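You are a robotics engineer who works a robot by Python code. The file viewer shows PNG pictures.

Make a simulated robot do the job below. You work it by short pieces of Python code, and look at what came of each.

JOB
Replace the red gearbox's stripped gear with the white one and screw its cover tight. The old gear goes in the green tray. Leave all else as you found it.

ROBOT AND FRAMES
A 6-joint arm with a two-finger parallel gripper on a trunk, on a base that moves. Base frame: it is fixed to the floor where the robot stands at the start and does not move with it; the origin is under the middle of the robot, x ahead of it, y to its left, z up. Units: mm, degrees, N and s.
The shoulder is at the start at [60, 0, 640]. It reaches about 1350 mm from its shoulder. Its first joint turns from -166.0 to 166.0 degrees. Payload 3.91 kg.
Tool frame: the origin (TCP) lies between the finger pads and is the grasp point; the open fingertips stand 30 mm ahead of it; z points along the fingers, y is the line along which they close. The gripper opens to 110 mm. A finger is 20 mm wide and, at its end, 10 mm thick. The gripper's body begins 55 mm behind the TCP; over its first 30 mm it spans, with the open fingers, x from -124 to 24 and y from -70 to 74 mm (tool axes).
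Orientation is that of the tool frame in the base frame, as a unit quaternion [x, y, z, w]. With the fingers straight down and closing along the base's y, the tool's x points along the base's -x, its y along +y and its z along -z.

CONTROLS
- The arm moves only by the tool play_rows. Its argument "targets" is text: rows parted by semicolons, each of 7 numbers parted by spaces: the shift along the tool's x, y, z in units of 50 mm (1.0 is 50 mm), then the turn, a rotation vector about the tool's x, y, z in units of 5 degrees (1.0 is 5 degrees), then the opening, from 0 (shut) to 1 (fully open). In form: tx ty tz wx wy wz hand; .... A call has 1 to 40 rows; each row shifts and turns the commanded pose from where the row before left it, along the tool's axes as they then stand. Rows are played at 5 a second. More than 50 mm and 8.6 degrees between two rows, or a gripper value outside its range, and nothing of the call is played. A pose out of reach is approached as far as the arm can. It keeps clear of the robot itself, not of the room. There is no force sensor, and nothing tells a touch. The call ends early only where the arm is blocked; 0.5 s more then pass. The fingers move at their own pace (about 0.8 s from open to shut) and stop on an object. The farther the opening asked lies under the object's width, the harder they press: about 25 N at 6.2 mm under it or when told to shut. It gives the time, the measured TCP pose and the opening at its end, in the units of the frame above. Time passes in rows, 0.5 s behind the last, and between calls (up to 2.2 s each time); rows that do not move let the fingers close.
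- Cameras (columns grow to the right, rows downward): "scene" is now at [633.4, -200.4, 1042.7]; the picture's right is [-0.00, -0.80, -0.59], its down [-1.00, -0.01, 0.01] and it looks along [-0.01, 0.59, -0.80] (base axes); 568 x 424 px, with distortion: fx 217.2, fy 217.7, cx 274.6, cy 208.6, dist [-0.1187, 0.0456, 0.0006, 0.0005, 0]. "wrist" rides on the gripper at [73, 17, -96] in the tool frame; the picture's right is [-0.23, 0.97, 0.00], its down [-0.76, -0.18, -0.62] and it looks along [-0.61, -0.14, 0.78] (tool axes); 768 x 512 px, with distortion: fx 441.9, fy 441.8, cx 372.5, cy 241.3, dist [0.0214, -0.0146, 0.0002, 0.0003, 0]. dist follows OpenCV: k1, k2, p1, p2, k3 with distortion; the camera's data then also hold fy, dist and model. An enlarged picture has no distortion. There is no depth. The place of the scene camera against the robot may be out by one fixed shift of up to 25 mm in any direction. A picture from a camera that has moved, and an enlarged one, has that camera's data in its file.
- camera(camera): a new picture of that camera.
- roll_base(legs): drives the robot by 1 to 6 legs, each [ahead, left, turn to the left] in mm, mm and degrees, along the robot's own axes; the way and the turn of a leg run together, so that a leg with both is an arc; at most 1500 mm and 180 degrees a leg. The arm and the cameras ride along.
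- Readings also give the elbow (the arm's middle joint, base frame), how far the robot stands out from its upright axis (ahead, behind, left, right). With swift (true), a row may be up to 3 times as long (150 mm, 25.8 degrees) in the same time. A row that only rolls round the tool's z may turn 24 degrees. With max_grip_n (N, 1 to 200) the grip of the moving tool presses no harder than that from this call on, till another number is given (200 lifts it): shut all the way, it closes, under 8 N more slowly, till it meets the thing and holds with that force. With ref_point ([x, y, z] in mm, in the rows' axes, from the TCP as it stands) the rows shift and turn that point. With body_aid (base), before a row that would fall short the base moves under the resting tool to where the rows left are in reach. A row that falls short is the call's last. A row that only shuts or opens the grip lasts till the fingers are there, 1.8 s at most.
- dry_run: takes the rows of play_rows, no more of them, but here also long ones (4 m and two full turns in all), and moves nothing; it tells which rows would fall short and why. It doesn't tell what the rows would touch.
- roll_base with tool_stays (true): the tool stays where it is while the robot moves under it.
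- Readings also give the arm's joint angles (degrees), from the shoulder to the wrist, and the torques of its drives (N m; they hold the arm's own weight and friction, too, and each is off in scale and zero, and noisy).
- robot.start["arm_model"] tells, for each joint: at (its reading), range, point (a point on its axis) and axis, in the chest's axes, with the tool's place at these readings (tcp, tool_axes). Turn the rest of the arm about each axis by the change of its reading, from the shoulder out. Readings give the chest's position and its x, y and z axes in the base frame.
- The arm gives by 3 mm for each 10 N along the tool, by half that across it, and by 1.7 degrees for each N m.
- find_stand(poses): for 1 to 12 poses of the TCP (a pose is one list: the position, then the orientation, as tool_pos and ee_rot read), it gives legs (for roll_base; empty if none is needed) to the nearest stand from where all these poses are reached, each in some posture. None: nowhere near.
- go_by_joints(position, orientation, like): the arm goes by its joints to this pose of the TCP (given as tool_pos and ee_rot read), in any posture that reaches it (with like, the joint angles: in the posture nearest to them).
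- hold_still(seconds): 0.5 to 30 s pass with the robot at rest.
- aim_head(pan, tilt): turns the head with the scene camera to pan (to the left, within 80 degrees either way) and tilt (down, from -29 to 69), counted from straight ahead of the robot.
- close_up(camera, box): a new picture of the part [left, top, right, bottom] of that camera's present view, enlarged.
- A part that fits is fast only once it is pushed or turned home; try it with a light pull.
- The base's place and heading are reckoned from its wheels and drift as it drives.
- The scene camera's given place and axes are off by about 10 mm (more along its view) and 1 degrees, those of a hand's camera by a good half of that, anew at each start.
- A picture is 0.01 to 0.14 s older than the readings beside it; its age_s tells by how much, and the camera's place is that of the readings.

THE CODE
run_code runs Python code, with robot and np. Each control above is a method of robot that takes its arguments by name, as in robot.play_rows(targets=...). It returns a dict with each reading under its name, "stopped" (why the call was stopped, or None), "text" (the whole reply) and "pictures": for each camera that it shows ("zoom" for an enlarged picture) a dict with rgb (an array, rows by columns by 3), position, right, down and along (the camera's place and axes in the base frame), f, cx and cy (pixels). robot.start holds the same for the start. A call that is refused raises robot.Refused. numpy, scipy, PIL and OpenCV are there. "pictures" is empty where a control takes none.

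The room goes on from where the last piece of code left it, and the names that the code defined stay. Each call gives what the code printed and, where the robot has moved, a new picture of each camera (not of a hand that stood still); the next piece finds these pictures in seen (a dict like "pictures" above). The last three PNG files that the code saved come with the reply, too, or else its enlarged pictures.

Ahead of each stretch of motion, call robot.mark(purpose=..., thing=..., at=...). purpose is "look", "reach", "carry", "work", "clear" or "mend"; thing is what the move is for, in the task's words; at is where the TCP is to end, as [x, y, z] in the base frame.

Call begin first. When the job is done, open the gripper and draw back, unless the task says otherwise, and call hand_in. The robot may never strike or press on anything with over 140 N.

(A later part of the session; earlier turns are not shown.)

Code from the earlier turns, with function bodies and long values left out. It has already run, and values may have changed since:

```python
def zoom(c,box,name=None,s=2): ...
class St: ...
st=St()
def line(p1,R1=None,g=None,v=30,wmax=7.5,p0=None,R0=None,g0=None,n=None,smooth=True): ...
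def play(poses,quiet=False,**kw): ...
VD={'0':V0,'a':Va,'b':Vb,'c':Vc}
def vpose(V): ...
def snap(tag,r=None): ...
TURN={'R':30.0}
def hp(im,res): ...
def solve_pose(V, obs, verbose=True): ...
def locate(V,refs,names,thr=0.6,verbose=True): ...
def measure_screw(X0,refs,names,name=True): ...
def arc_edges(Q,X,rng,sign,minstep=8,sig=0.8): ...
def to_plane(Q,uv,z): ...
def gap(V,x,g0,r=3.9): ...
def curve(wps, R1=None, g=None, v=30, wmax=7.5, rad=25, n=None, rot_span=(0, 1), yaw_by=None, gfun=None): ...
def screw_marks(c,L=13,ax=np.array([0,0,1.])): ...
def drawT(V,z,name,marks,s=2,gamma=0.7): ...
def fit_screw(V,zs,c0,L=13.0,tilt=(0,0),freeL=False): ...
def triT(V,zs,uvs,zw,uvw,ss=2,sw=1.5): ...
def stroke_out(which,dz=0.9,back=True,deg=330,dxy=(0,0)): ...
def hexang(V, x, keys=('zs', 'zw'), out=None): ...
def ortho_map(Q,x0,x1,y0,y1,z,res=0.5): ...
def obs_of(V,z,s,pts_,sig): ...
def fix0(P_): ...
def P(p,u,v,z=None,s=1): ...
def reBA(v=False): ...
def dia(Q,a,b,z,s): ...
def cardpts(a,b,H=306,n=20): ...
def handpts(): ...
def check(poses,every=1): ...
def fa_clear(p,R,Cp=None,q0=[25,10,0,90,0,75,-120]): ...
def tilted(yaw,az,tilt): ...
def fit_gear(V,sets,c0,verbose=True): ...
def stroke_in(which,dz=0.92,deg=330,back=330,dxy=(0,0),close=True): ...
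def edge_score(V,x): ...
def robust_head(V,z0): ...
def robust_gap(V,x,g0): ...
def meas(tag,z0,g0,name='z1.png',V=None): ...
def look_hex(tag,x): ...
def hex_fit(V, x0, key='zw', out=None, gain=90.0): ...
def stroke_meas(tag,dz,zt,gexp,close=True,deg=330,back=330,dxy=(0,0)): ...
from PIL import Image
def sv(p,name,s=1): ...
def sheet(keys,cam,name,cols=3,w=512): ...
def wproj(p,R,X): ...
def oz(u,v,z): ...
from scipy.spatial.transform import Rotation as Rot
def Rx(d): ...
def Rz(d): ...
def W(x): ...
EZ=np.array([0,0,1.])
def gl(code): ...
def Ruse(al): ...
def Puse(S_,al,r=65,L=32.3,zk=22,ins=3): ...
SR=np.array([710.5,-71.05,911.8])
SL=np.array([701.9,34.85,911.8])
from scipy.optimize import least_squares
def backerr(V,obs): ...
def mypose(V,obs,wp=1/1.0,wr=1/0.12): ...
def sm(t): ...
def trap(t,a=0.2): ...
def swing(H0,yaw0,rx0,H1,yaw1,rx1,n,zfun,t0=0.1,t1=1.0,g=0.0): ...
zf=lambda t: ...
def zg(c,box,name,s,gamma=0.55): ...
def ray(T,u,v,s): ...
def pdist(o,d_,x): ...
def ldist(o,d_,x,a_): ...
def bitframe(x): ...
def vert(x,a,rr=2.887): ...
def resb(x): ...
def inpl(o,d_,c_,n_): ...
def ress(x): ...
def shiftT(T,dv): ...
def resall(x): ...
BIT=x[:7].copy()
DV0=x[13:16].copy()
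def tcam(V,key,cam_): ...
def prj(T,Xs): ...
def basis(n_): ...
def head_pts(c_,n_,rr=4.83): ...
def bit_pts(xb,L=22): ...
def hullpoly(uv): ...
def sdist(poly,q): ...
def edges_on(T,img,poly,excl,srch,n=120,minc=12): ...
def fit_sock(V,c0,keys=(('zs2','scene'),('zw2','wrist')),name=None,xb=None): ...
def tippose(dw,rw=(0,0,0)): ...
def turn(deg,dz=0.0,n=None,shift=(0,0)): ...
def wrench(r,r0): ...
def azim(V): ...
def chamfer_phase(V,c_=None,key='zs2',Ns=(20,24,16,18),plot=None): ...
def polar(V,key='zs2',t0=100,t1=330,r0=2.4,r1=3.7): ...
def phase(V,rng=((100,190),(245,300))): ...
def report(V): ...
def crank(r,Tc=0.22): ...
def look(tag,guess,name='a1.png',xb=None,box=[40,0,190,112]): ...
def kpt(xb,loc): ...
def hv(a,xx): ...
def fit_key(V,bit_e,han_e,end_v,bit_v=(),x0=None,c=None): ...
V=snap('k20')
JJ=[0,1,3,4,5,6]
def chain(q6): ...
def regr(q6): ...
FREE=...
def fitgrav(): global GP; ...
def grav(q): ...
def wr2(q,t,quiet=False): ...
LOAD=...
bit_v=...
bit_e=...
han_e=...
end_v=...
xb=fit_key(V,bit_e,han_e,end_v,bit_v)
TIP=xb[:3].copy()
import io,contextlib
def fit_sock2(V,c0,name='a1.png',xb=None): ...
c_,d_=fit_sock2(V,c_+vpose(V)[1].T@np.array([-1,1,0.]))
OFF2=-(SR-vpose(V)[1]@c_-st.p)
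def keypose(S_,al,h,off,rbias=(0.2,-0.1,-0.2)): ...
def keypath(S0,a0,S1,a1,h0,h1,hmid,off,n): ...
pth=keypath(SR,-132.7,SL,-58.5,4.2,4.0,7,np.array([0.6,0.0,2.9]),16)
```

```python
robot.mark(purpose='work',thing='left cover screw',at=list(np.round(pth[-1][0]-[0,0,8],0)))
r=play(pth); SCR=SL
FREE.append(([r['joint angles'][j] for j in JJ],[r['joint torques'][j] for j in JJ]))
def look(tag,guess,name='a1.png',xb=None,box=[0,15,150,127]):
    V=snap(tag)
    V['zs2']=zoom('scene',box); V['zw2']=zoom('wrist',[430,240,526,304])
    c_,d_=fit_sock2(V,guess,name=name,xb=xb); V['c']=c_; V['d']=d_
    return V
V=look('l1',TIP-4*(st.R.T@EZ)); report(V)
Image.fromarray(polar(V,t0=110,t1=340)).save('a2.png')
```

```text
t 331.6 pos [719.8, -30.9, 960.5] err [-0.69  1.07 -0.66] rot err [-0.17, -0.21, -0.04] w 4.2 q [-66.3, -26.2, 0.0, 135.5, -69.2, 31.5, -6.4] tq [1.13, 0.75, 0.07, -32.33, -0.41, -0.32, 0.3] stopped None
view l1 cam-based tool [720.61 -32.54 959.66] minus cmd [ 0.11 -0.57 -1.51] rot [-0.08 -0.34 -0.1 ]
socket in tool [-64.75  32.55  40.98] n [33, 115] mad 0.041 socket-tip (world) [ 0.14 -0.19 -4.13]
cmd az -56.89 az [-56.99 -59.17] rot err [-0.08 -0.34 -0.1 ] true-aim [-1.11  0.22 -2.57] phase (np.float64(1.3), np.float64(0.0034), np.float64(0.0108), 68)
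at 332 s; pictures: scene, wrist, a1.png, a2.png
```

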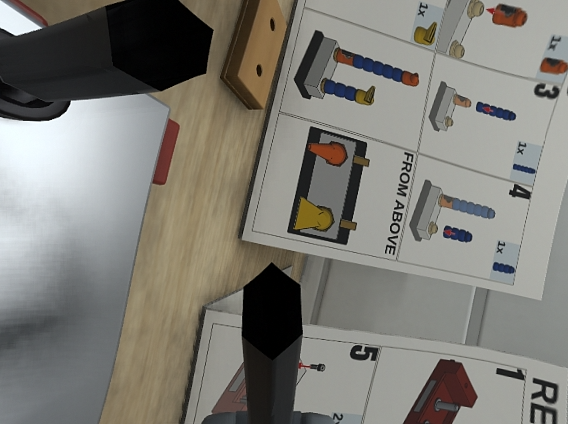

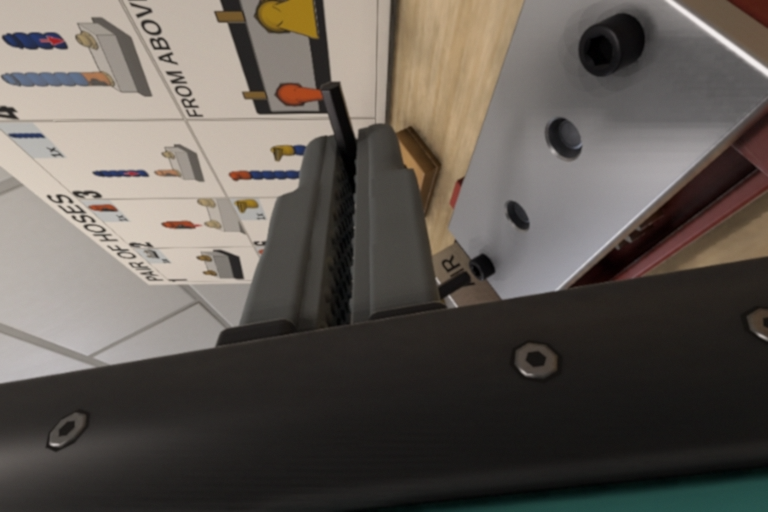

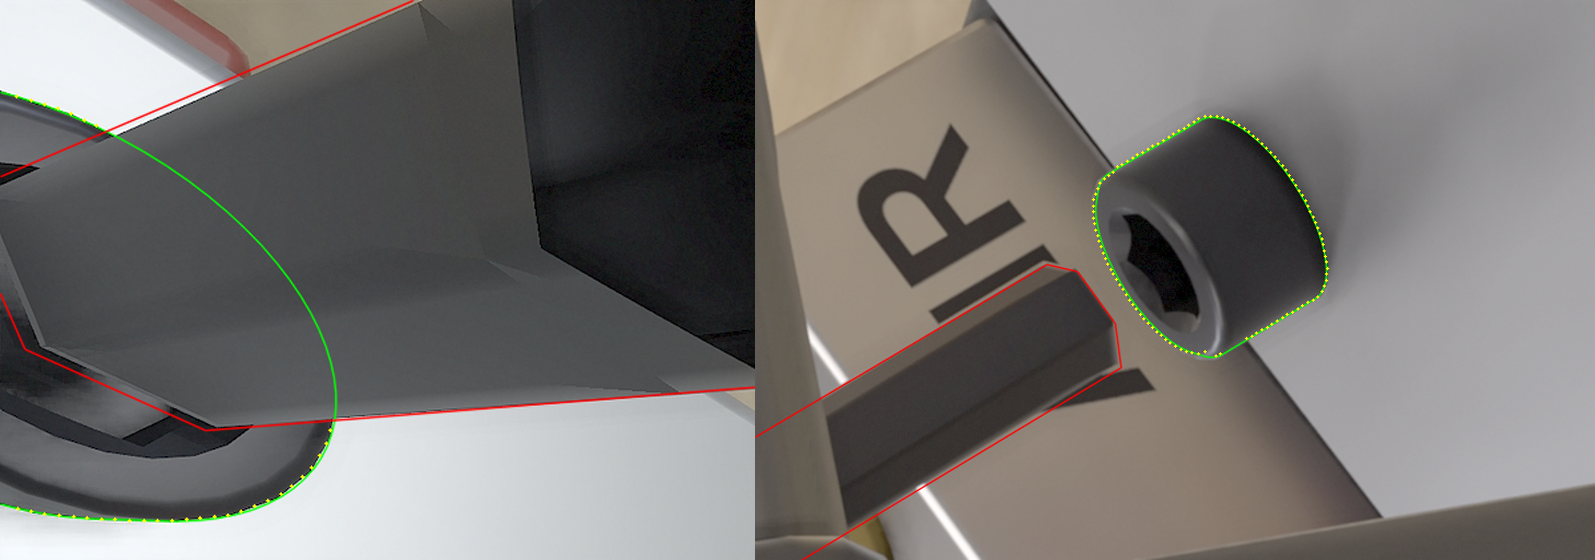

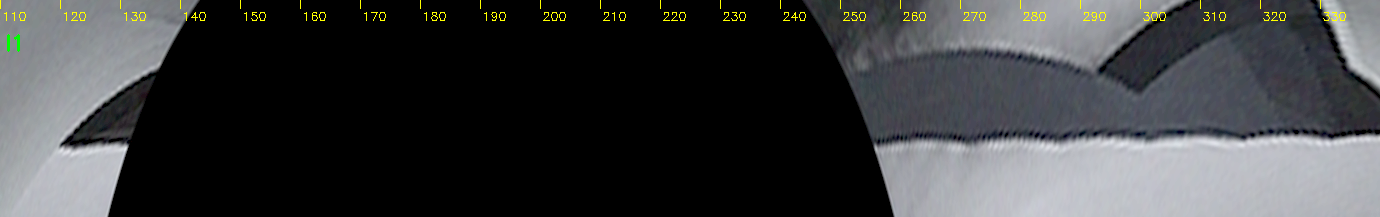

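```python
def recal(V,obs,s=560/424,key='zs2'):
    global DV0
    T=tcam(V,key,'scene')
    f_=lambda dv: np.r_[np.concatenate([pdist(*ray(shiftT(T,dv),*uv,s),vert(BIT,a,2.85)) for a,uv in obs])/0.03,dv/0.5]
    s_=least_squares(f_,np.zeros(3)); print('cam shift',np.round(s_.x,2),np.round(s_.fun[:-3]*0.03,2)); DV0=DV0+s_.x
DV00=DV0.copy()
recal(V,[(-60,(43,346)),(0,(217,427))])
c_,d_=fit_sock2(V,V['c'],name='a2.png'); V['c']=c_
Bw=vpose(V)[1]@bitframe(BIT); print('bit az',np.degrees(np.arctan2(Bw[1,0],Bw[0,0])),'tilt',np.degrees(Bw[:2,2]))
p_,R_=tippose([d_[0],d_[1],d_[2]+0.5])
r=play(line(p_,R_,0.0,n=3))
V=look('l2',TIP-0.5*(st.R.T@EZ)); report(V)
```

```text
cam shift [-0.    0.2  -0.15] [ 0.02  0.01 -0.01 -0.02 -0.01  0.01]
socket in tool [-64.72  32.55  40.94] n [35, 115] mad 0.054 socket-tip (world) [ 0.12 -0.24 -4.12]
bit az -58.401857216941075 tilt [-0.24  0.28]
t 332.5 pos [720.4, -32.3, 957.2] err [-0.22 -0.09 -0.35] rot err [-0.17, -0.21, -0.04] w 4.2 q [-66.3, -26.0, 0.0, 135.8, -69.8, 31.3, -5.7] tq [1.52, 0.13, 0.4, -31.77, -0.4, -0.44, 0.29] stopped None
view l2 cam-based tool [719.16 -32.29 956.1 ] minus cmd [-1.46 -0.08 -1.45] rot [-0.14 -0.28 -0.14]
socket in tool [-64.9   30.05  39.15] n [38, 92] mad 0.024 socket-tip (world) [-0.33 -0.37 -1.06]
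cmd az -56.89 az [-57.03 -58.74] rot err [-0.14 -0.28 -0.14] true-aim [-0.76  0.67 -1.97] phase (np.float64(12.9), np.float64(0.0061), np.float64(0.0123), 91)
at 332 s; pictures: scene, wrist, a2.png, a1.png
```

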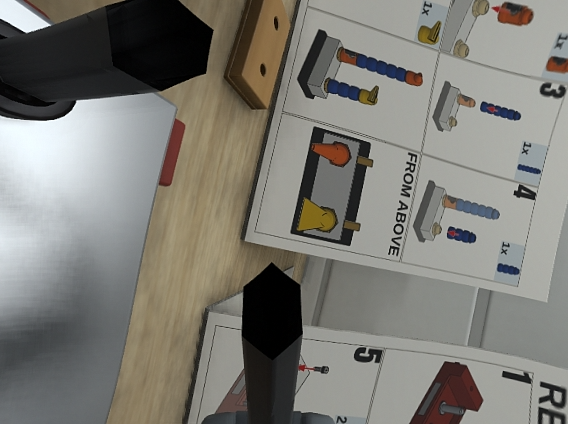

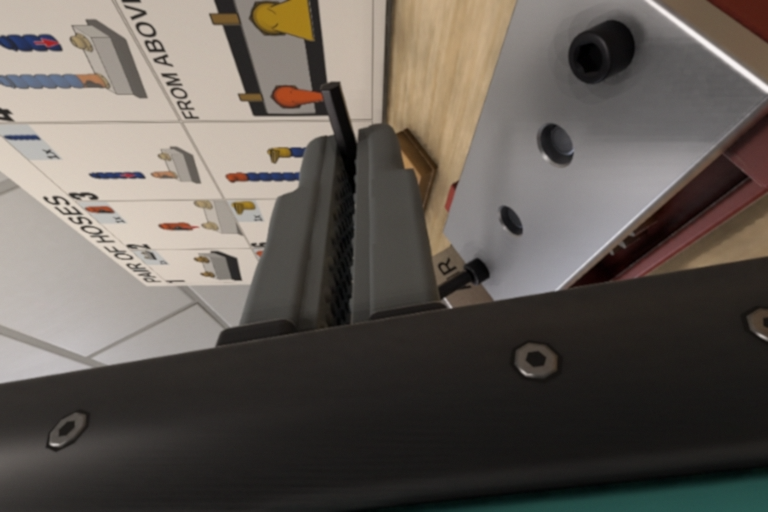

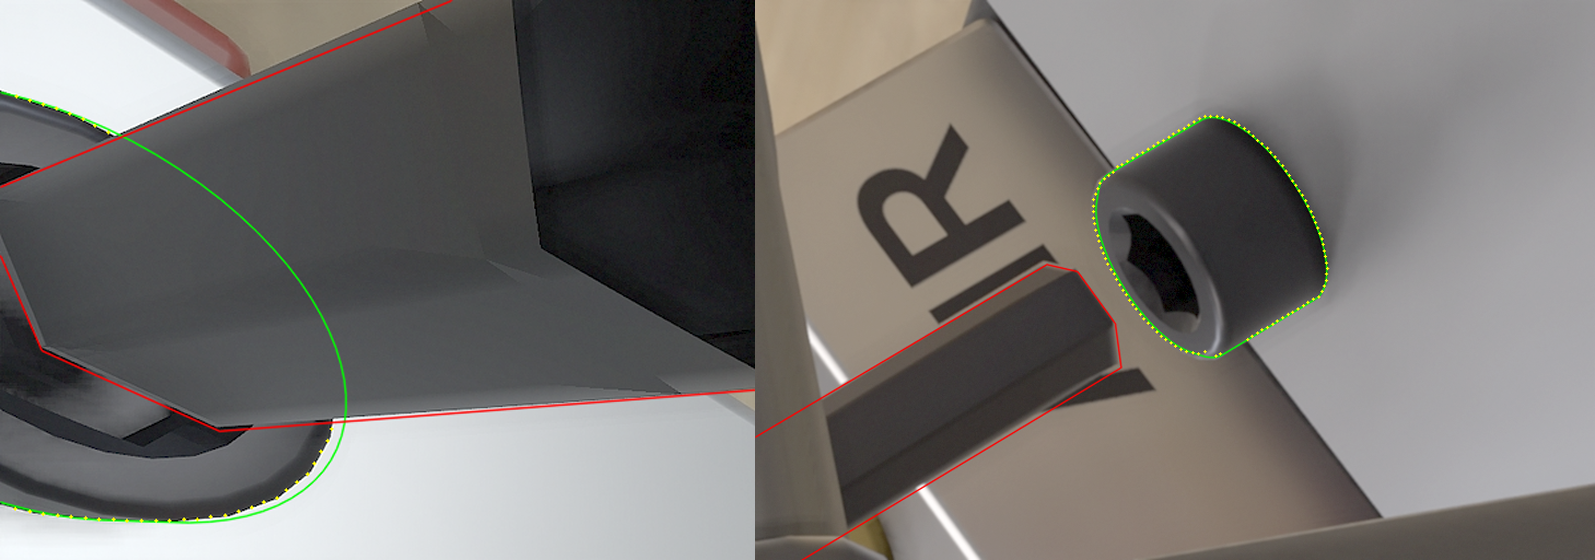

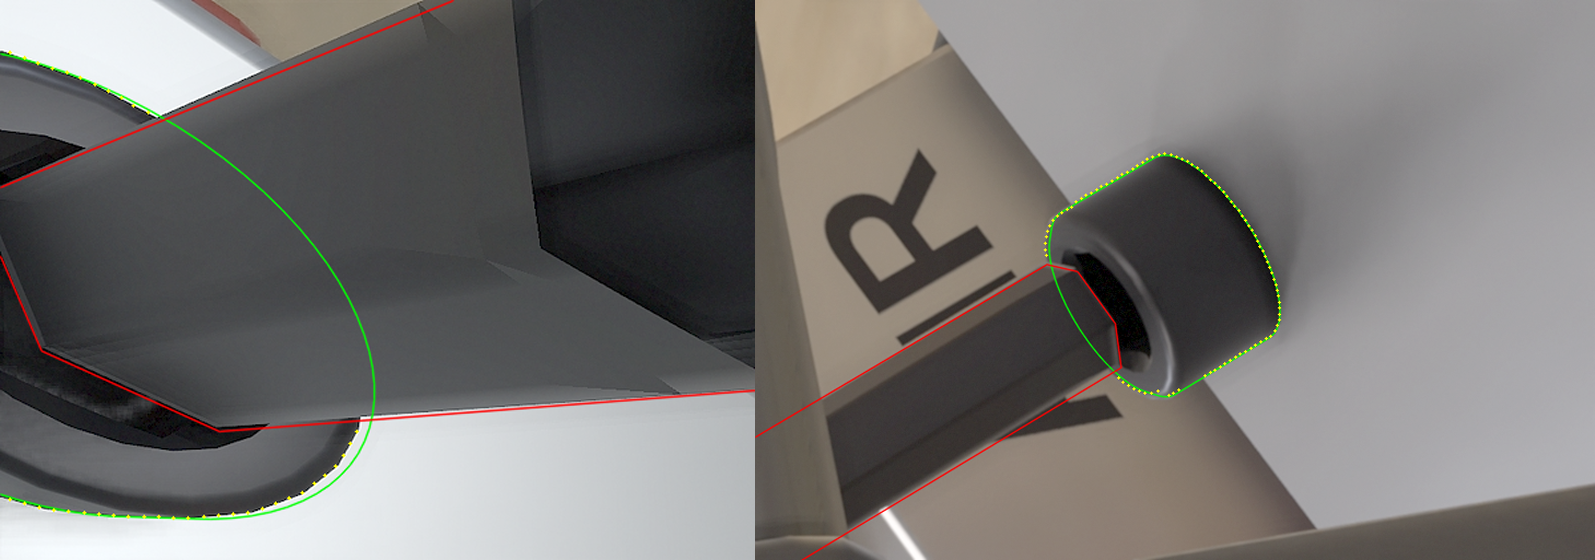

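```python
DV0=DV00.copy()
p_,R_=tippose([-0.5,-0.45,-1.3])
r=play(line(p_,R_,0.0,n=2))
V=look('l3',TIP+0.2*(st.R.T@EZ)); report(V)
```

```text
t 333.1 pos [720.2, -32.9, 955.1] err [ 0.08 -0.24 -1.15] rot err [-0.17, -0.21, -0.04] w 4.2 q [-66.3, -26.1, 0.0, 136.0, -70.0, 31.2, -5.4] tq [1.1, 1.38, 0.32, -32.0, -0.42, -0.24, 0.23] stopped None
view l3 cam-based tool [719.42 -34.08 954.03] minus cmd [-0.7  -1.42 -2.22] rot [-0.09 -0.31 -0.16]
socket in tool [-65.22  28.38  38.9 ] n [41, 94] mad 0.023 socket-tip (world) [-0.04  0.18  0.54]
cmd az -56.89 az [-57.05 -59.26] rot err [-0.09 -0.31 -0.16] true-aim [-0.6   0.52 -2.32] phase (np.float64(1.4), np.float64(0.003), np.float64(0.0127), 117)
at 333 s; pictures: scene, wrist, a1.png
```

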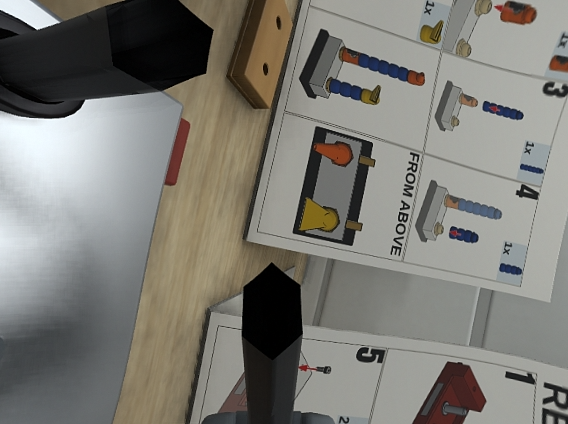

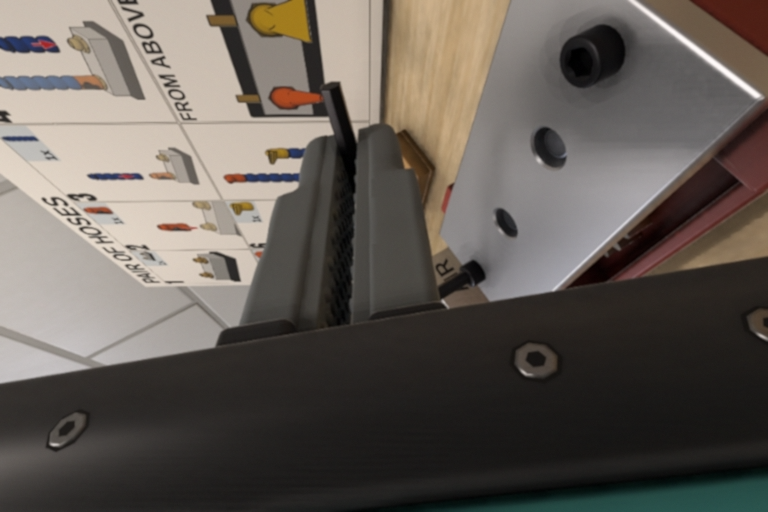

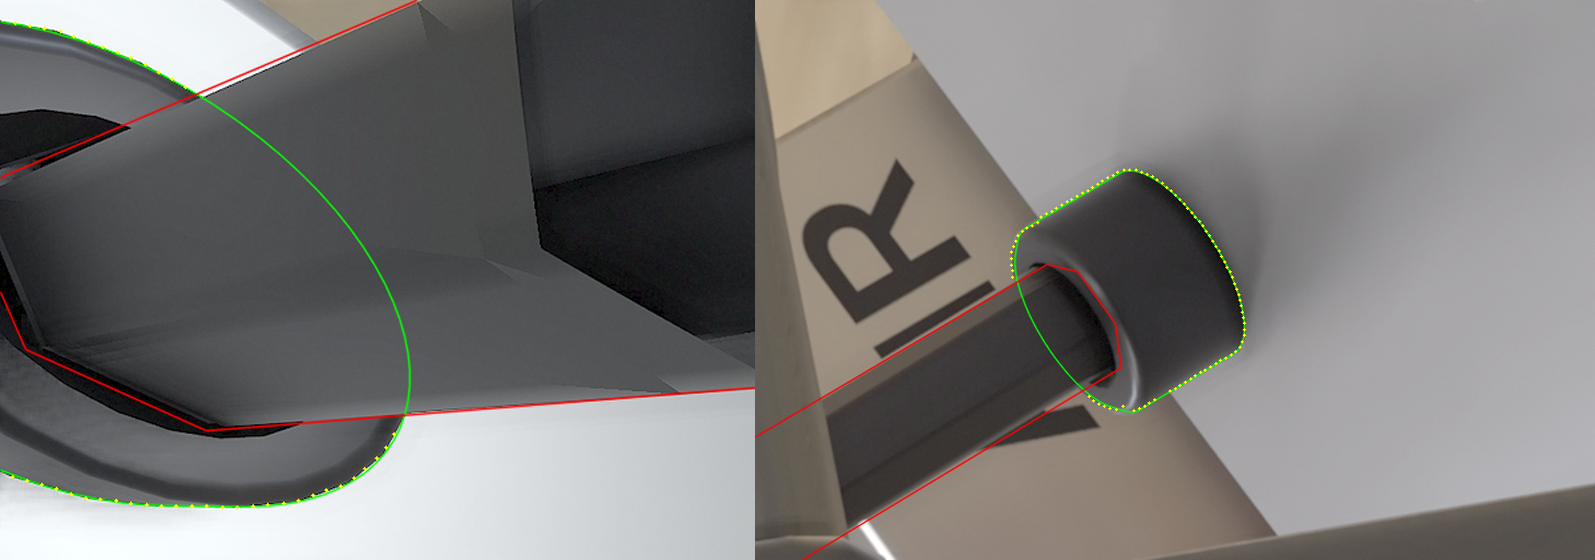

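```python
def q6(r): return [r['joint angles'][j] for j in JJ],[r['joint torques'][j] for j in JJ]
FREE.append(q6(st.last)); fitgrav()
p_,R_=tippose([-0.1,0.1,-3.6])
r=play(line(p_,R_,0.0,n=3))
V=look('l4',TIP+3.7*(st.R.T@EZ),name='a2.png'); report(V); wr2(*q6(r))
if V['d'][2]>3.0:
    pth=turn(42,-0.2,n=10); check(pth)
    r=play(pth); wr2(*q6(r))
    V=look('l5',V['c']+[0,0.3,-0.6]); report(V)
```

```text
t 333.9 pos [719.9, -33.2, 952.5] err [-0.12 -0.64 -0.15] rot err [-0.01, -0.23, -0.15] w 4.2 q [-66.4, -26.0, 0.0, 136.3, -70.8, 31.3, -4.4] tq [0.71, 2.0, 0.67, -30.4, -0.24, -0.47, 0.09] stopped None
view l4 cam-based tool [720.03 -32.83 951.38] minus cmd [ 0.01 -0.27 -1.27] rot [ 0.03 -0.36 -0.31]
socket in tool [-65.05  25.6   37.85] n [46, 94] mad 0.018 socket-tip (world) [0.35 0.18 3.48]
cmd az -56.89 az [-57.2  -59.74] rot err [ 0.03 -0.36 -0.31] true-aim [-1.1   0.29 -1.79] phase (np.float64(1.4), np.float64(0.0038), np.float64(0.0129), 140)
dt [-0.66  0.84  1.68  0.18 -0.17 -0.19] F(al,t,z) [-0.5 -1.4 -2. ] M [-0.02  0.  ] Tcw -0.09 +- 0.15
min clearance forearm, upper arm, hand [238.83 107.83  87.85] 
q min [-83.03 -25.49   0.   127.94 -71.65  36.58  -0.93] 
q max [-68.46 -14.12   0.   135.91 -63.99  80.78  23.37]
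t 336.3 pos [671.9, -28.4, 951.8] err [ 1.22 -0.96 -0.65] rot err [-0.14, -0.25, -0.07] w 4.2 q [-83.4, -14.0, 0.0, 128.0, -64.2, 81.3, 23.6] tq [-0.11, -12.72, 0.39, -27.4, 0.1, -0.51, 0.37] stopped None
dt [-1.52  1.61  2.39  1.   -0.74  0.09] F(al,t,z) [-1.5 -3.1 -4. ] M [0.02 0.25] Tcw 0.31 +- 0.18
view l5 cam-based tool [672.28 -28.52 951.31] minus cmd [ 1.6  -1.09 -1.14] rot [-0.22 -0.3  -0.1 ]
socket in tool [-65.91  26.11  36.4 ] n [95, 93] mad 0.034 socket-tip (world) [-0.99  0.98  3.71]
cmd az -98.89 az [ -98.99 -100.19] rot err [-0.22 -0.3  -0.1 ] true-aim [ 0.54 -0.17 -1.82] phase (np.float64(12.5), np.float64(0.0031), np.float64(0.0123), 187)
at 336 s; pictures: scene, wrist, a2.png, a1.png
```

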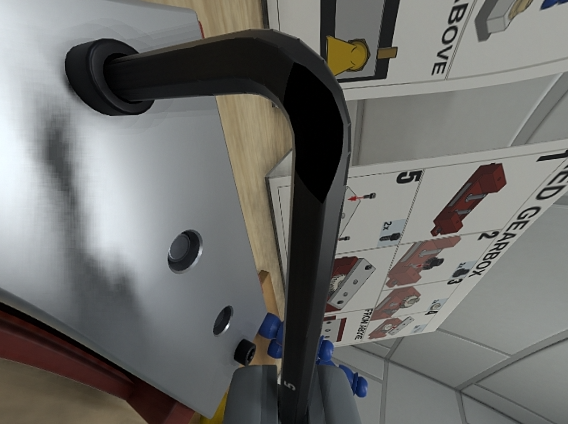

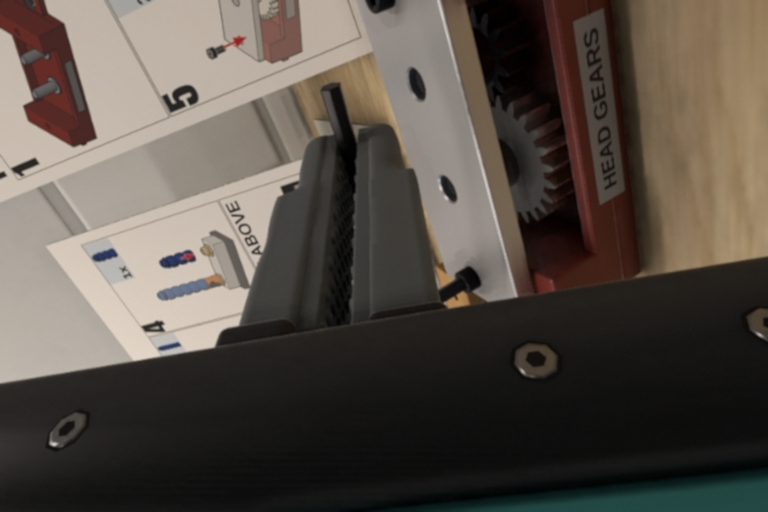

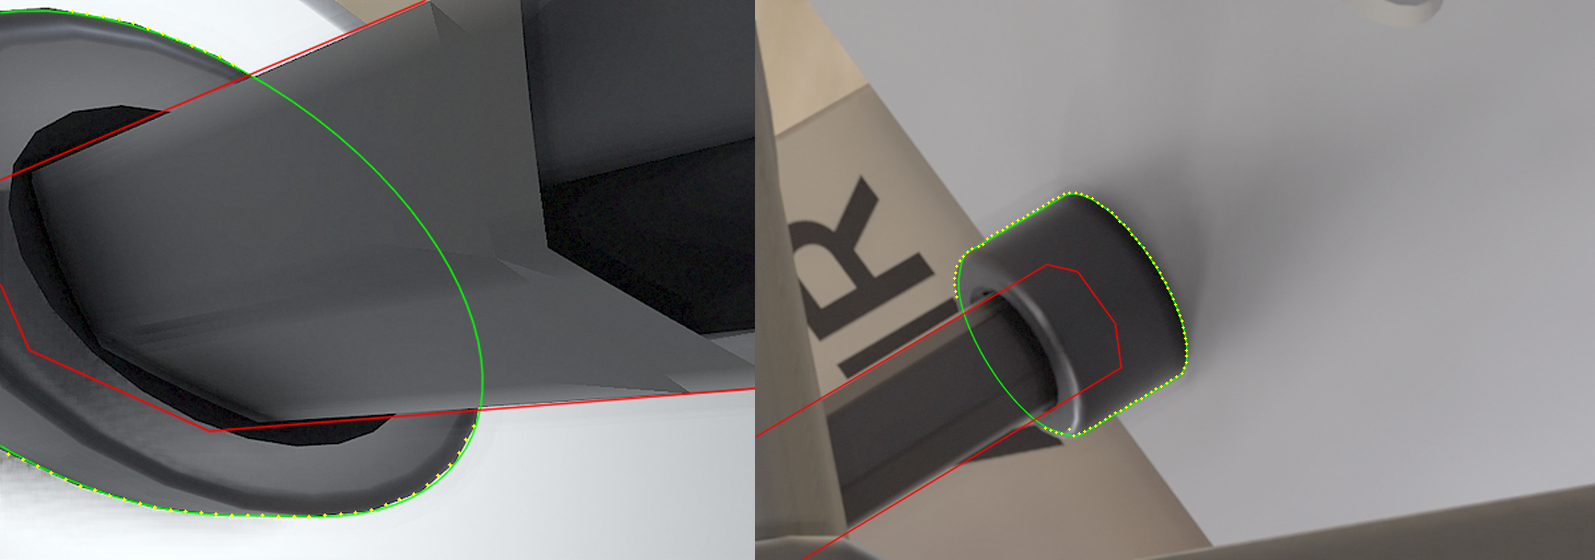

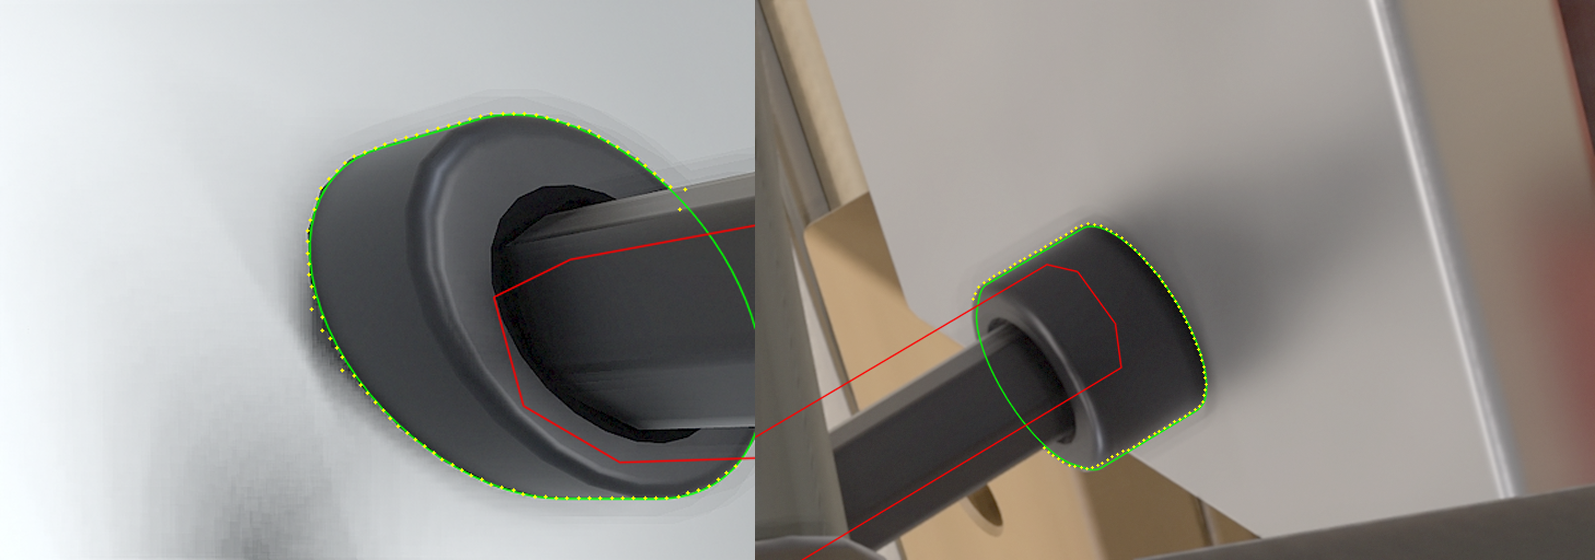

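```python
pth=turn(34,0.0,n=9); check(pth)
r=play(pth); wr2(*q6(r))
V=look('l6',V['c']+[0,0.6,-1.0],box=[40,0,190,112]); report(V)
```

```text
min clearance forearm, upper arm, hand [296.72 101.72 135.05] 
q min [-84.02 -12.71   0.   116.4  -62.53  84.12  25.35] 
q max [-82.78  -1.74   0.   126.78 -48.66 106.08  40.92]
t 338.6 pos [643.2, -0.7, 951.6] err [ 1.66 -1.34 -0.85] rot err [-0.46, -0.15, -0.06] w 4.3 q [-83.0, -1.7, 0.0, 116.6, -48.9, 106.5, 41.0] tq [-1.48, -24.25, 0.57, -29.77, 0.1, -1.51, 0.52] stopped None
dt [-2.89  8.27 -1.16  0.8  -2.02  0.24] F(al,t,z) [ -8.6 -10.8  -5.5] M [ 0.49 -0.13] Tcw 1.72 +- 0.18
view l6 cam-based tool [643.17   0.02 951.59] minus cmd [ 1.63 -0.61 -0.86] rot [-0.54 -0.25  0.03]
socket in tool [-66.01  26.87  34.96] n [91, 77] mad 0.034 socket-tip (world) [-1.41  2.57  3.67]
cmd az -132.89 az [-132.85 -132.74] rot err [-0.54 -0.25  0.03] true-aim [ 1.13 -1.62 -1.8 ] phase (np.float64(10.9), np.float64(0.0045), np.float64(0.0125), 166)
at 339 s; pictures: scene, wrist, a1.png
```

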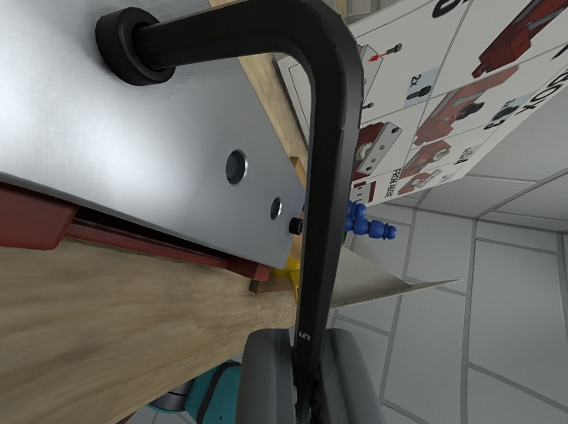

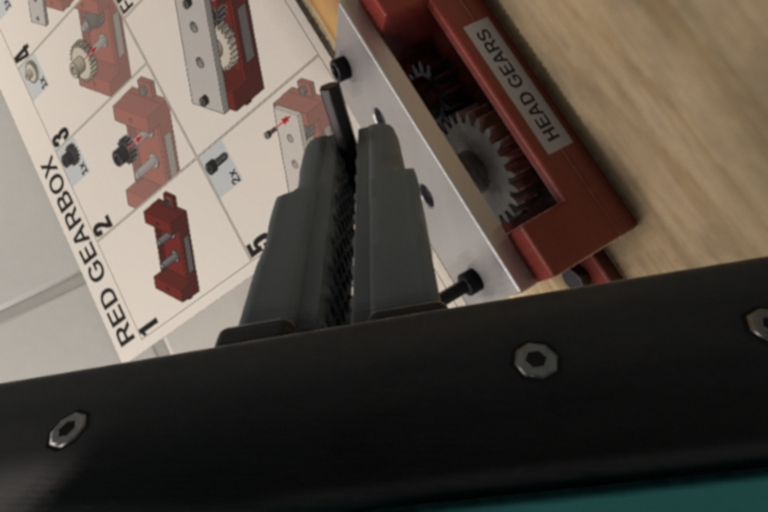

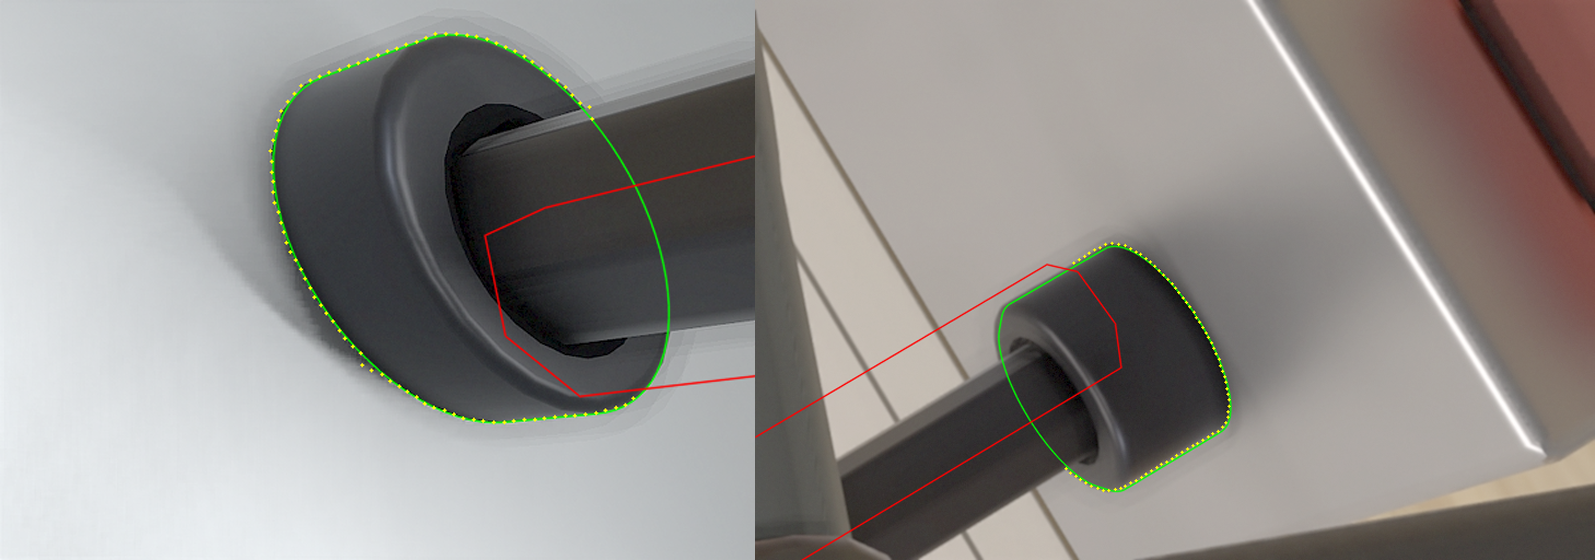

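```python
pth=turn(11,0.0,n=4); check(pth)
r=play(pth); wr2(*q6(r))
V=look('l7',V['c']+[0,0.3,-0.5],box=[40,0,190,112]); report(V)
Image.fromarray(np.vstack([polar(VD[k],t0=70,t1=300) for k in ['l6','l7']])).save('a2.png')
```

```text
min clearance forearm, upper arm, hand [317.2   98.23 156.97] 
q min [-82.43  -0.82   0.   112.51 -47.22 107.74  42.4 ] 
q max [-81.18   1.83   0.   115.42 -42.73 112.44  46.99]
t 339.8 pos [637.7, 9.8, 951.6] err [ 1.47 -3.   -0.85] rot err [-0.84, -0.32, 0.12] w 4.3 q [-81.5, 1.9, 0.0, 112.8, -43.1, 113.1, 47.0] tq [-1.91, -29.72, 0.53, -29.63, 0.41, -1.55, 0.52] stopped None
dt [-3.31  8.34 -1.22  1.01 -2.15  0.24] F(al,t,z) [ -6.4 -13.2  -5.8] M [0.48 0.03] Tcw 1.74 +- 0.18
view l7 cam-based tool [637.36   9.6  950.38] minus cmd [ 1.13 -3.19 -2.07] rot [-0.88 -0.35  0.02]
socket in tool [-65.97  27.04  34.45] n [59, 76] mad 0.045 socket-tip (world) [-1.25  3.21  3.73]
cmd az -143.89 az [-143.86 -143.46] rot err [-0.88 -0.35  0.02] true-aim [ 0.88 -2.   -2.  ] phase (np.float64(14.5), np.float64(0.0044), np.float64(0.0129), 157)
at 340 s; pictures: scene, wrist, a1.png, a2.png
```

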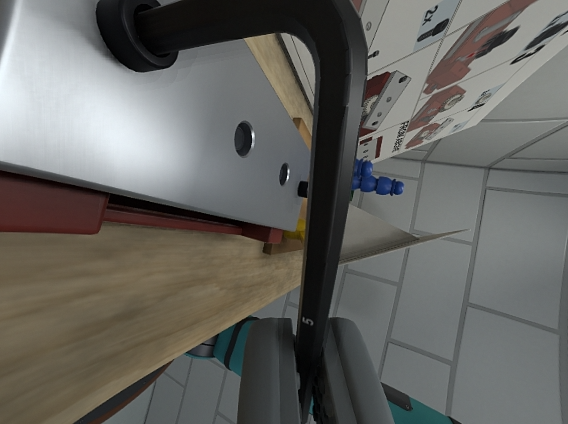

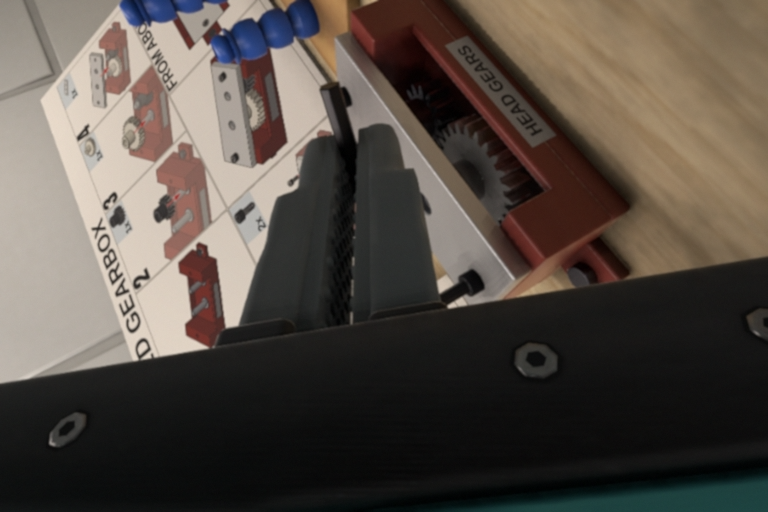

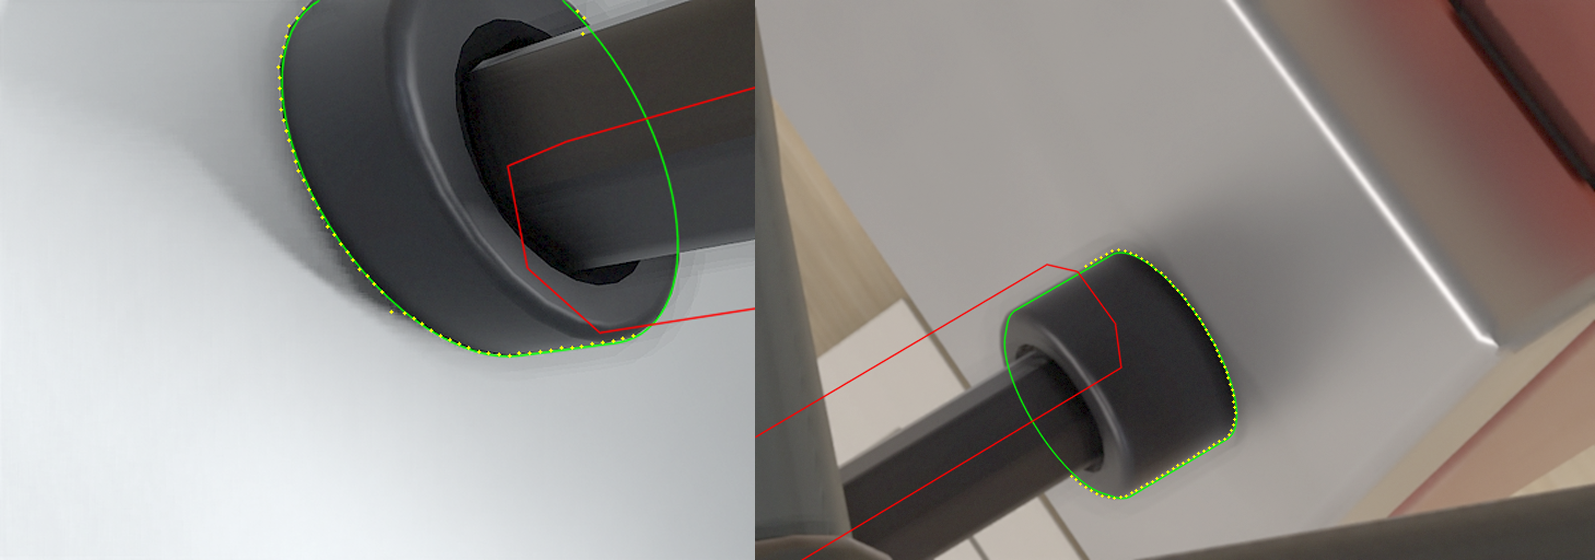

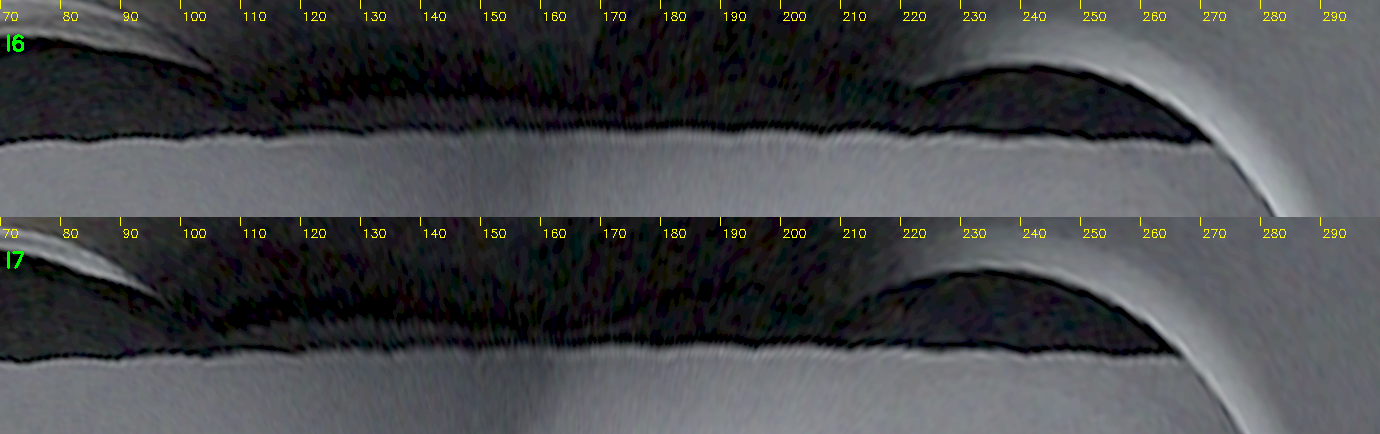

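```python
robot.mark(purpose='work',thing='hex key out of left cover screw',at=list(np.round(st.p+[6,-9,10],0)))
rows=[(*tippose([0.45*t,-0.8*t,0.5*t],[0,0,9*t]),0.0) for t in (0.3,0.7,1.0)]
r=play(rows); wr2(*q6(r))
V=look('l8',V['c']+[0,-0.6,1.2],box=[40,0,190,112]); report(V)
```

```text
t 341.0 pos [640.5, 2.5, 951.6] err [-0.35  0.53 -1.35] rot err [0.11, -0.23, -0.05] w 4.2 q [-82.8, -1.1, 0.0, 115.8, -47.6, 107.5, 42.5] tq [1.55, -31.01, 0.64, -28.19, -0.9, 0.3, 0.3] stopped None
dt [ 0.15  2.46  0.41 -0.21 -0.22  0.02] F(al,t,z) [-2.3 -0.6 -1.3] M [ 0.32 -0.05] Tcw 0.23 +- 0.18
view l8 cam-based tool [639.59   2.92 950.63] minus cmd [-1.26  0.95 -2.32] rot [-0.08 -0.4  -0.16]
socket in tool [-65.76  25.75  37.15] n [94, 96] mad 0.064 socket-tip (world) [0.24 0.67 3.69]
cmd az -134.89 az [-135.05 -136.97] rot err [-0.08 -0.4  -0.16] true-aim [-1.19  0.95 -2.76] phase (np.float64(0.3), np.float64(0.0038), np.float64(0.013), 162)
at 341 s; pictures: scene, wrist, a1.png
```

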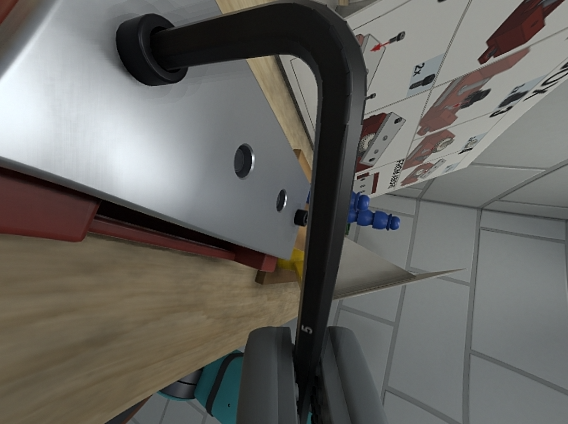

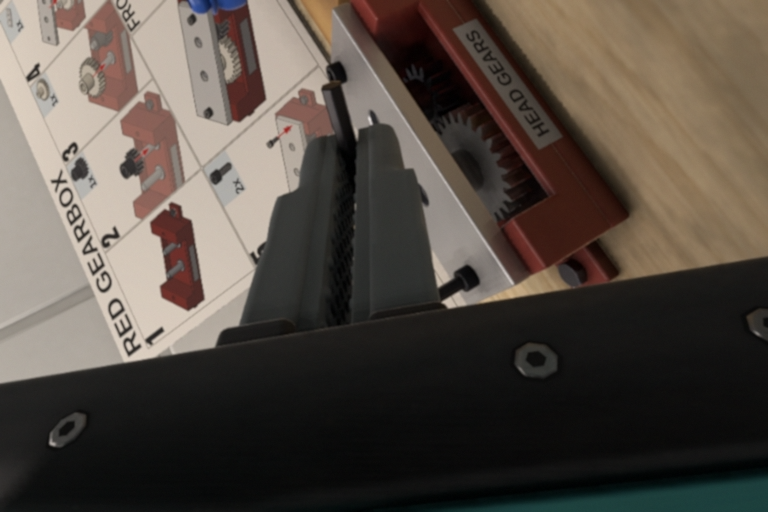

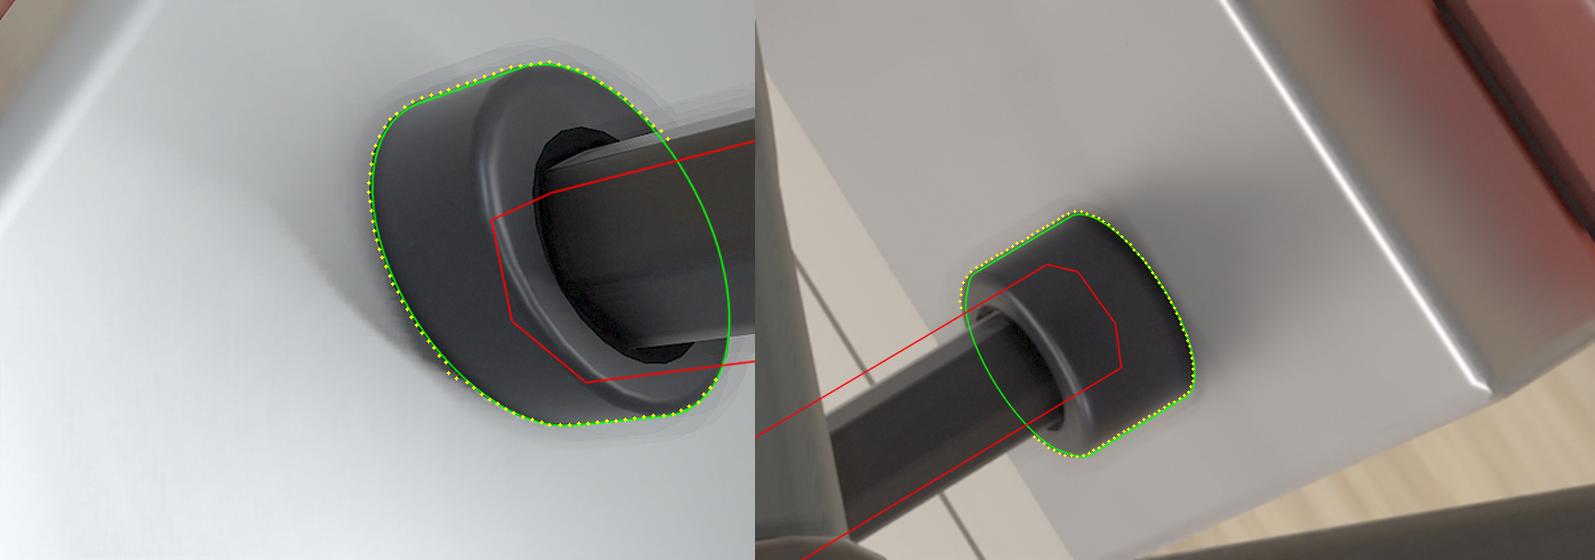

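```python
p_,R_=tippose([-0.25,-0.1,8.0])
r=play(line(p_,R_,0.0,n=4)); wr2(*q6(r))
V=look('l9',TIP-4*(st.R.T@EZ),box=[40,0,220,134]); report(V)
```

```text
t 342.9 pos [640.2, 1.7, 958.5] err [-0.4  -0.17 -2.45] rot err [0.09, -0.17, 0.04] w 4.2 q [-82.8, -1.5, 0.0, 115.4, -47.8, 107.9, 41.8] tq [1.73, -32.85, 0.13, -29.03, -0.86, 0.64, 0.28] stopped None
dt [ 0.33  0.18 -0.3  -0.17  0.13  0.  ] F(al,t,z) [-0.5  0.4  0.5] M [ 0.06 -0.08] Tcw 0.05 +- 0.18
view l9 cam-based tool [640.63   0.57 958.24] minus cmd [ 0.03 -1.29 -2.71] rot [ 0.04 -0.23 -0.07]
socket in tool [-66.05  32.39  39.59] n [96, 120] mad 0.073 socket-tip (world) [-0.06  1.59 -3.32]
cmd az -134.89 az [-134.96 -136.03] rot err [ 0.04 -0.23 -0.07] true-aim [-0.46 -0.05 -3.63] phase (np.float64(14.7), np.float64(0.0055), np.float64(0.0132), 161)
at 343 s; pictures: scene, wrist, a1.png
```

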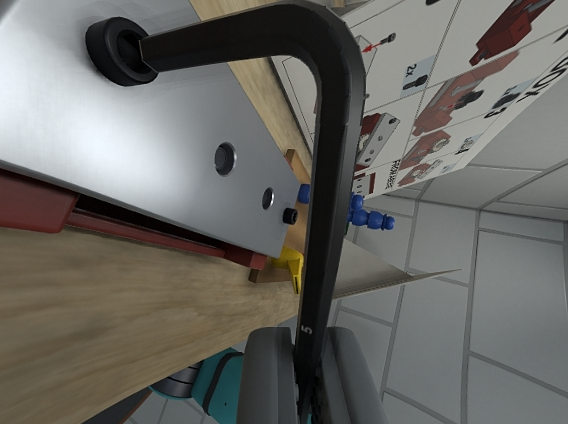

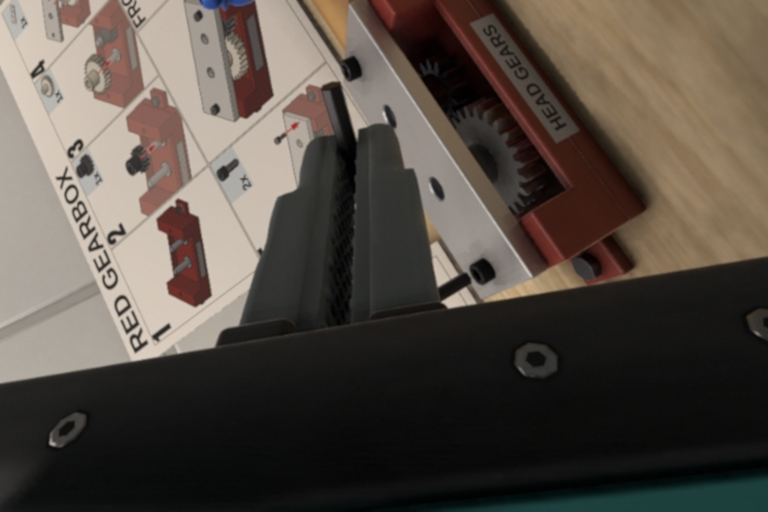

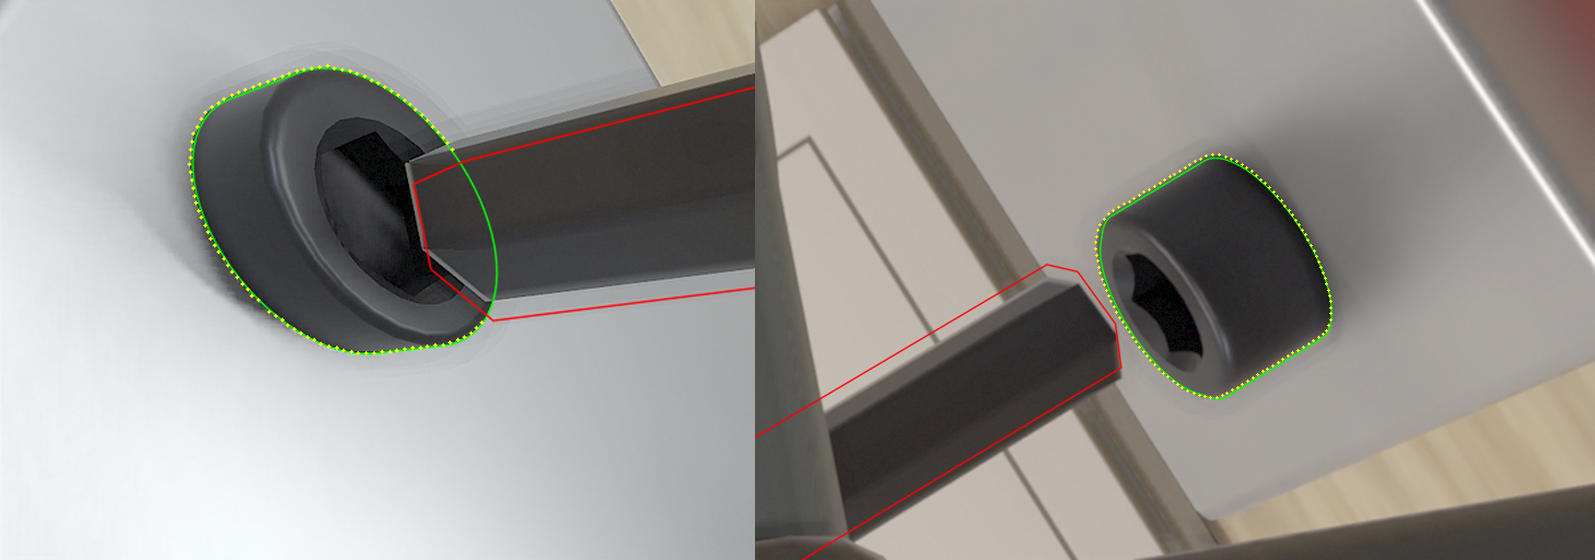

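```python
FREE.append(q6(r)); fitgrav()
for q,t in [([-83.4,-14.0,128.0,-64.2,81.3,23.6],[-0.11,-12.72,-27.4,0.1,-0.51,0.37]),([-83.0,-1.7,116.6,-48.9,106.5,41.0],[-1.48,-24.25,-29.77,0.1,-1.51,0.52]),([-81.5,1.9,112.8,-43.1,113.1,47.0],[-1.91,-29.72,-29.63,0.41,-1.55,0.52]),LOAD[7]]: wr2(q,t)
def retip(V,so,wo):
    global TIP
    Ts_=tcam(V,'zs2','scene'); Tw_=tcam(V,'zw2','wrist')
    def f_(y):
        xb=BIT.copy(); xb[:3]=y
        return np.concatenate([pdist(*ray(Ts_,*uv,560/424),vert(xb,a,2.85)) for a,uv in so]+[pdist(*ray(Tw_,uv[0]-755+5,uv[1],560/512),vert(xb,a,2.85)) for a,uv in wo])
    s_=least_squares(f_,BIT[:3]); print('tip',np.round(s_.x,2),'shift',np.round(s_.x-BIT[:3],2),'rms',np.round(np.sqrt(np.mean(s_.fun**2)),3)); BIT[:3]=s_.x; TIP=s_.x.copy()
print(int(568*560/424), V['zs2']['rgb'].shape, V['zw2']['rgb'].shape, Image.open('a1.png').size)
```

```text
dt [-1.58  1.55  2.46  1.02 -0.79  0.09] F(al,t,z) [-1.5 -3.2 -4.1] M [0.01 0.27] Tcw 0.28 +- 0.18
dt [-2.95  8.17 -1.02  0.9  -2.09  0.24] F(al,t,z) [ -8.4 -10.9  -5.8] M [ 0.45 -0.09] Tcw 1.7 +- 0.18
dt [-3.38  8.24 -1.06  1.13 -2.23  0.24] F(al,t,z) [ -6.2 -13.3  -6.2] M [0.42 0.06] Tcw 1.74 +- 0.18
dt [-1.56  6.09  0.08  0.88 -1.85  0.23] F(al,t,z) [-6.4 -7.9 -6. ] M [0.29 0.02] Tcw 1.27 +- 0.17
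750 (421, 568, 3) (512, 768, 3) (1595, 560)
at 343 s; pictures: none, as the robot has not moved
```

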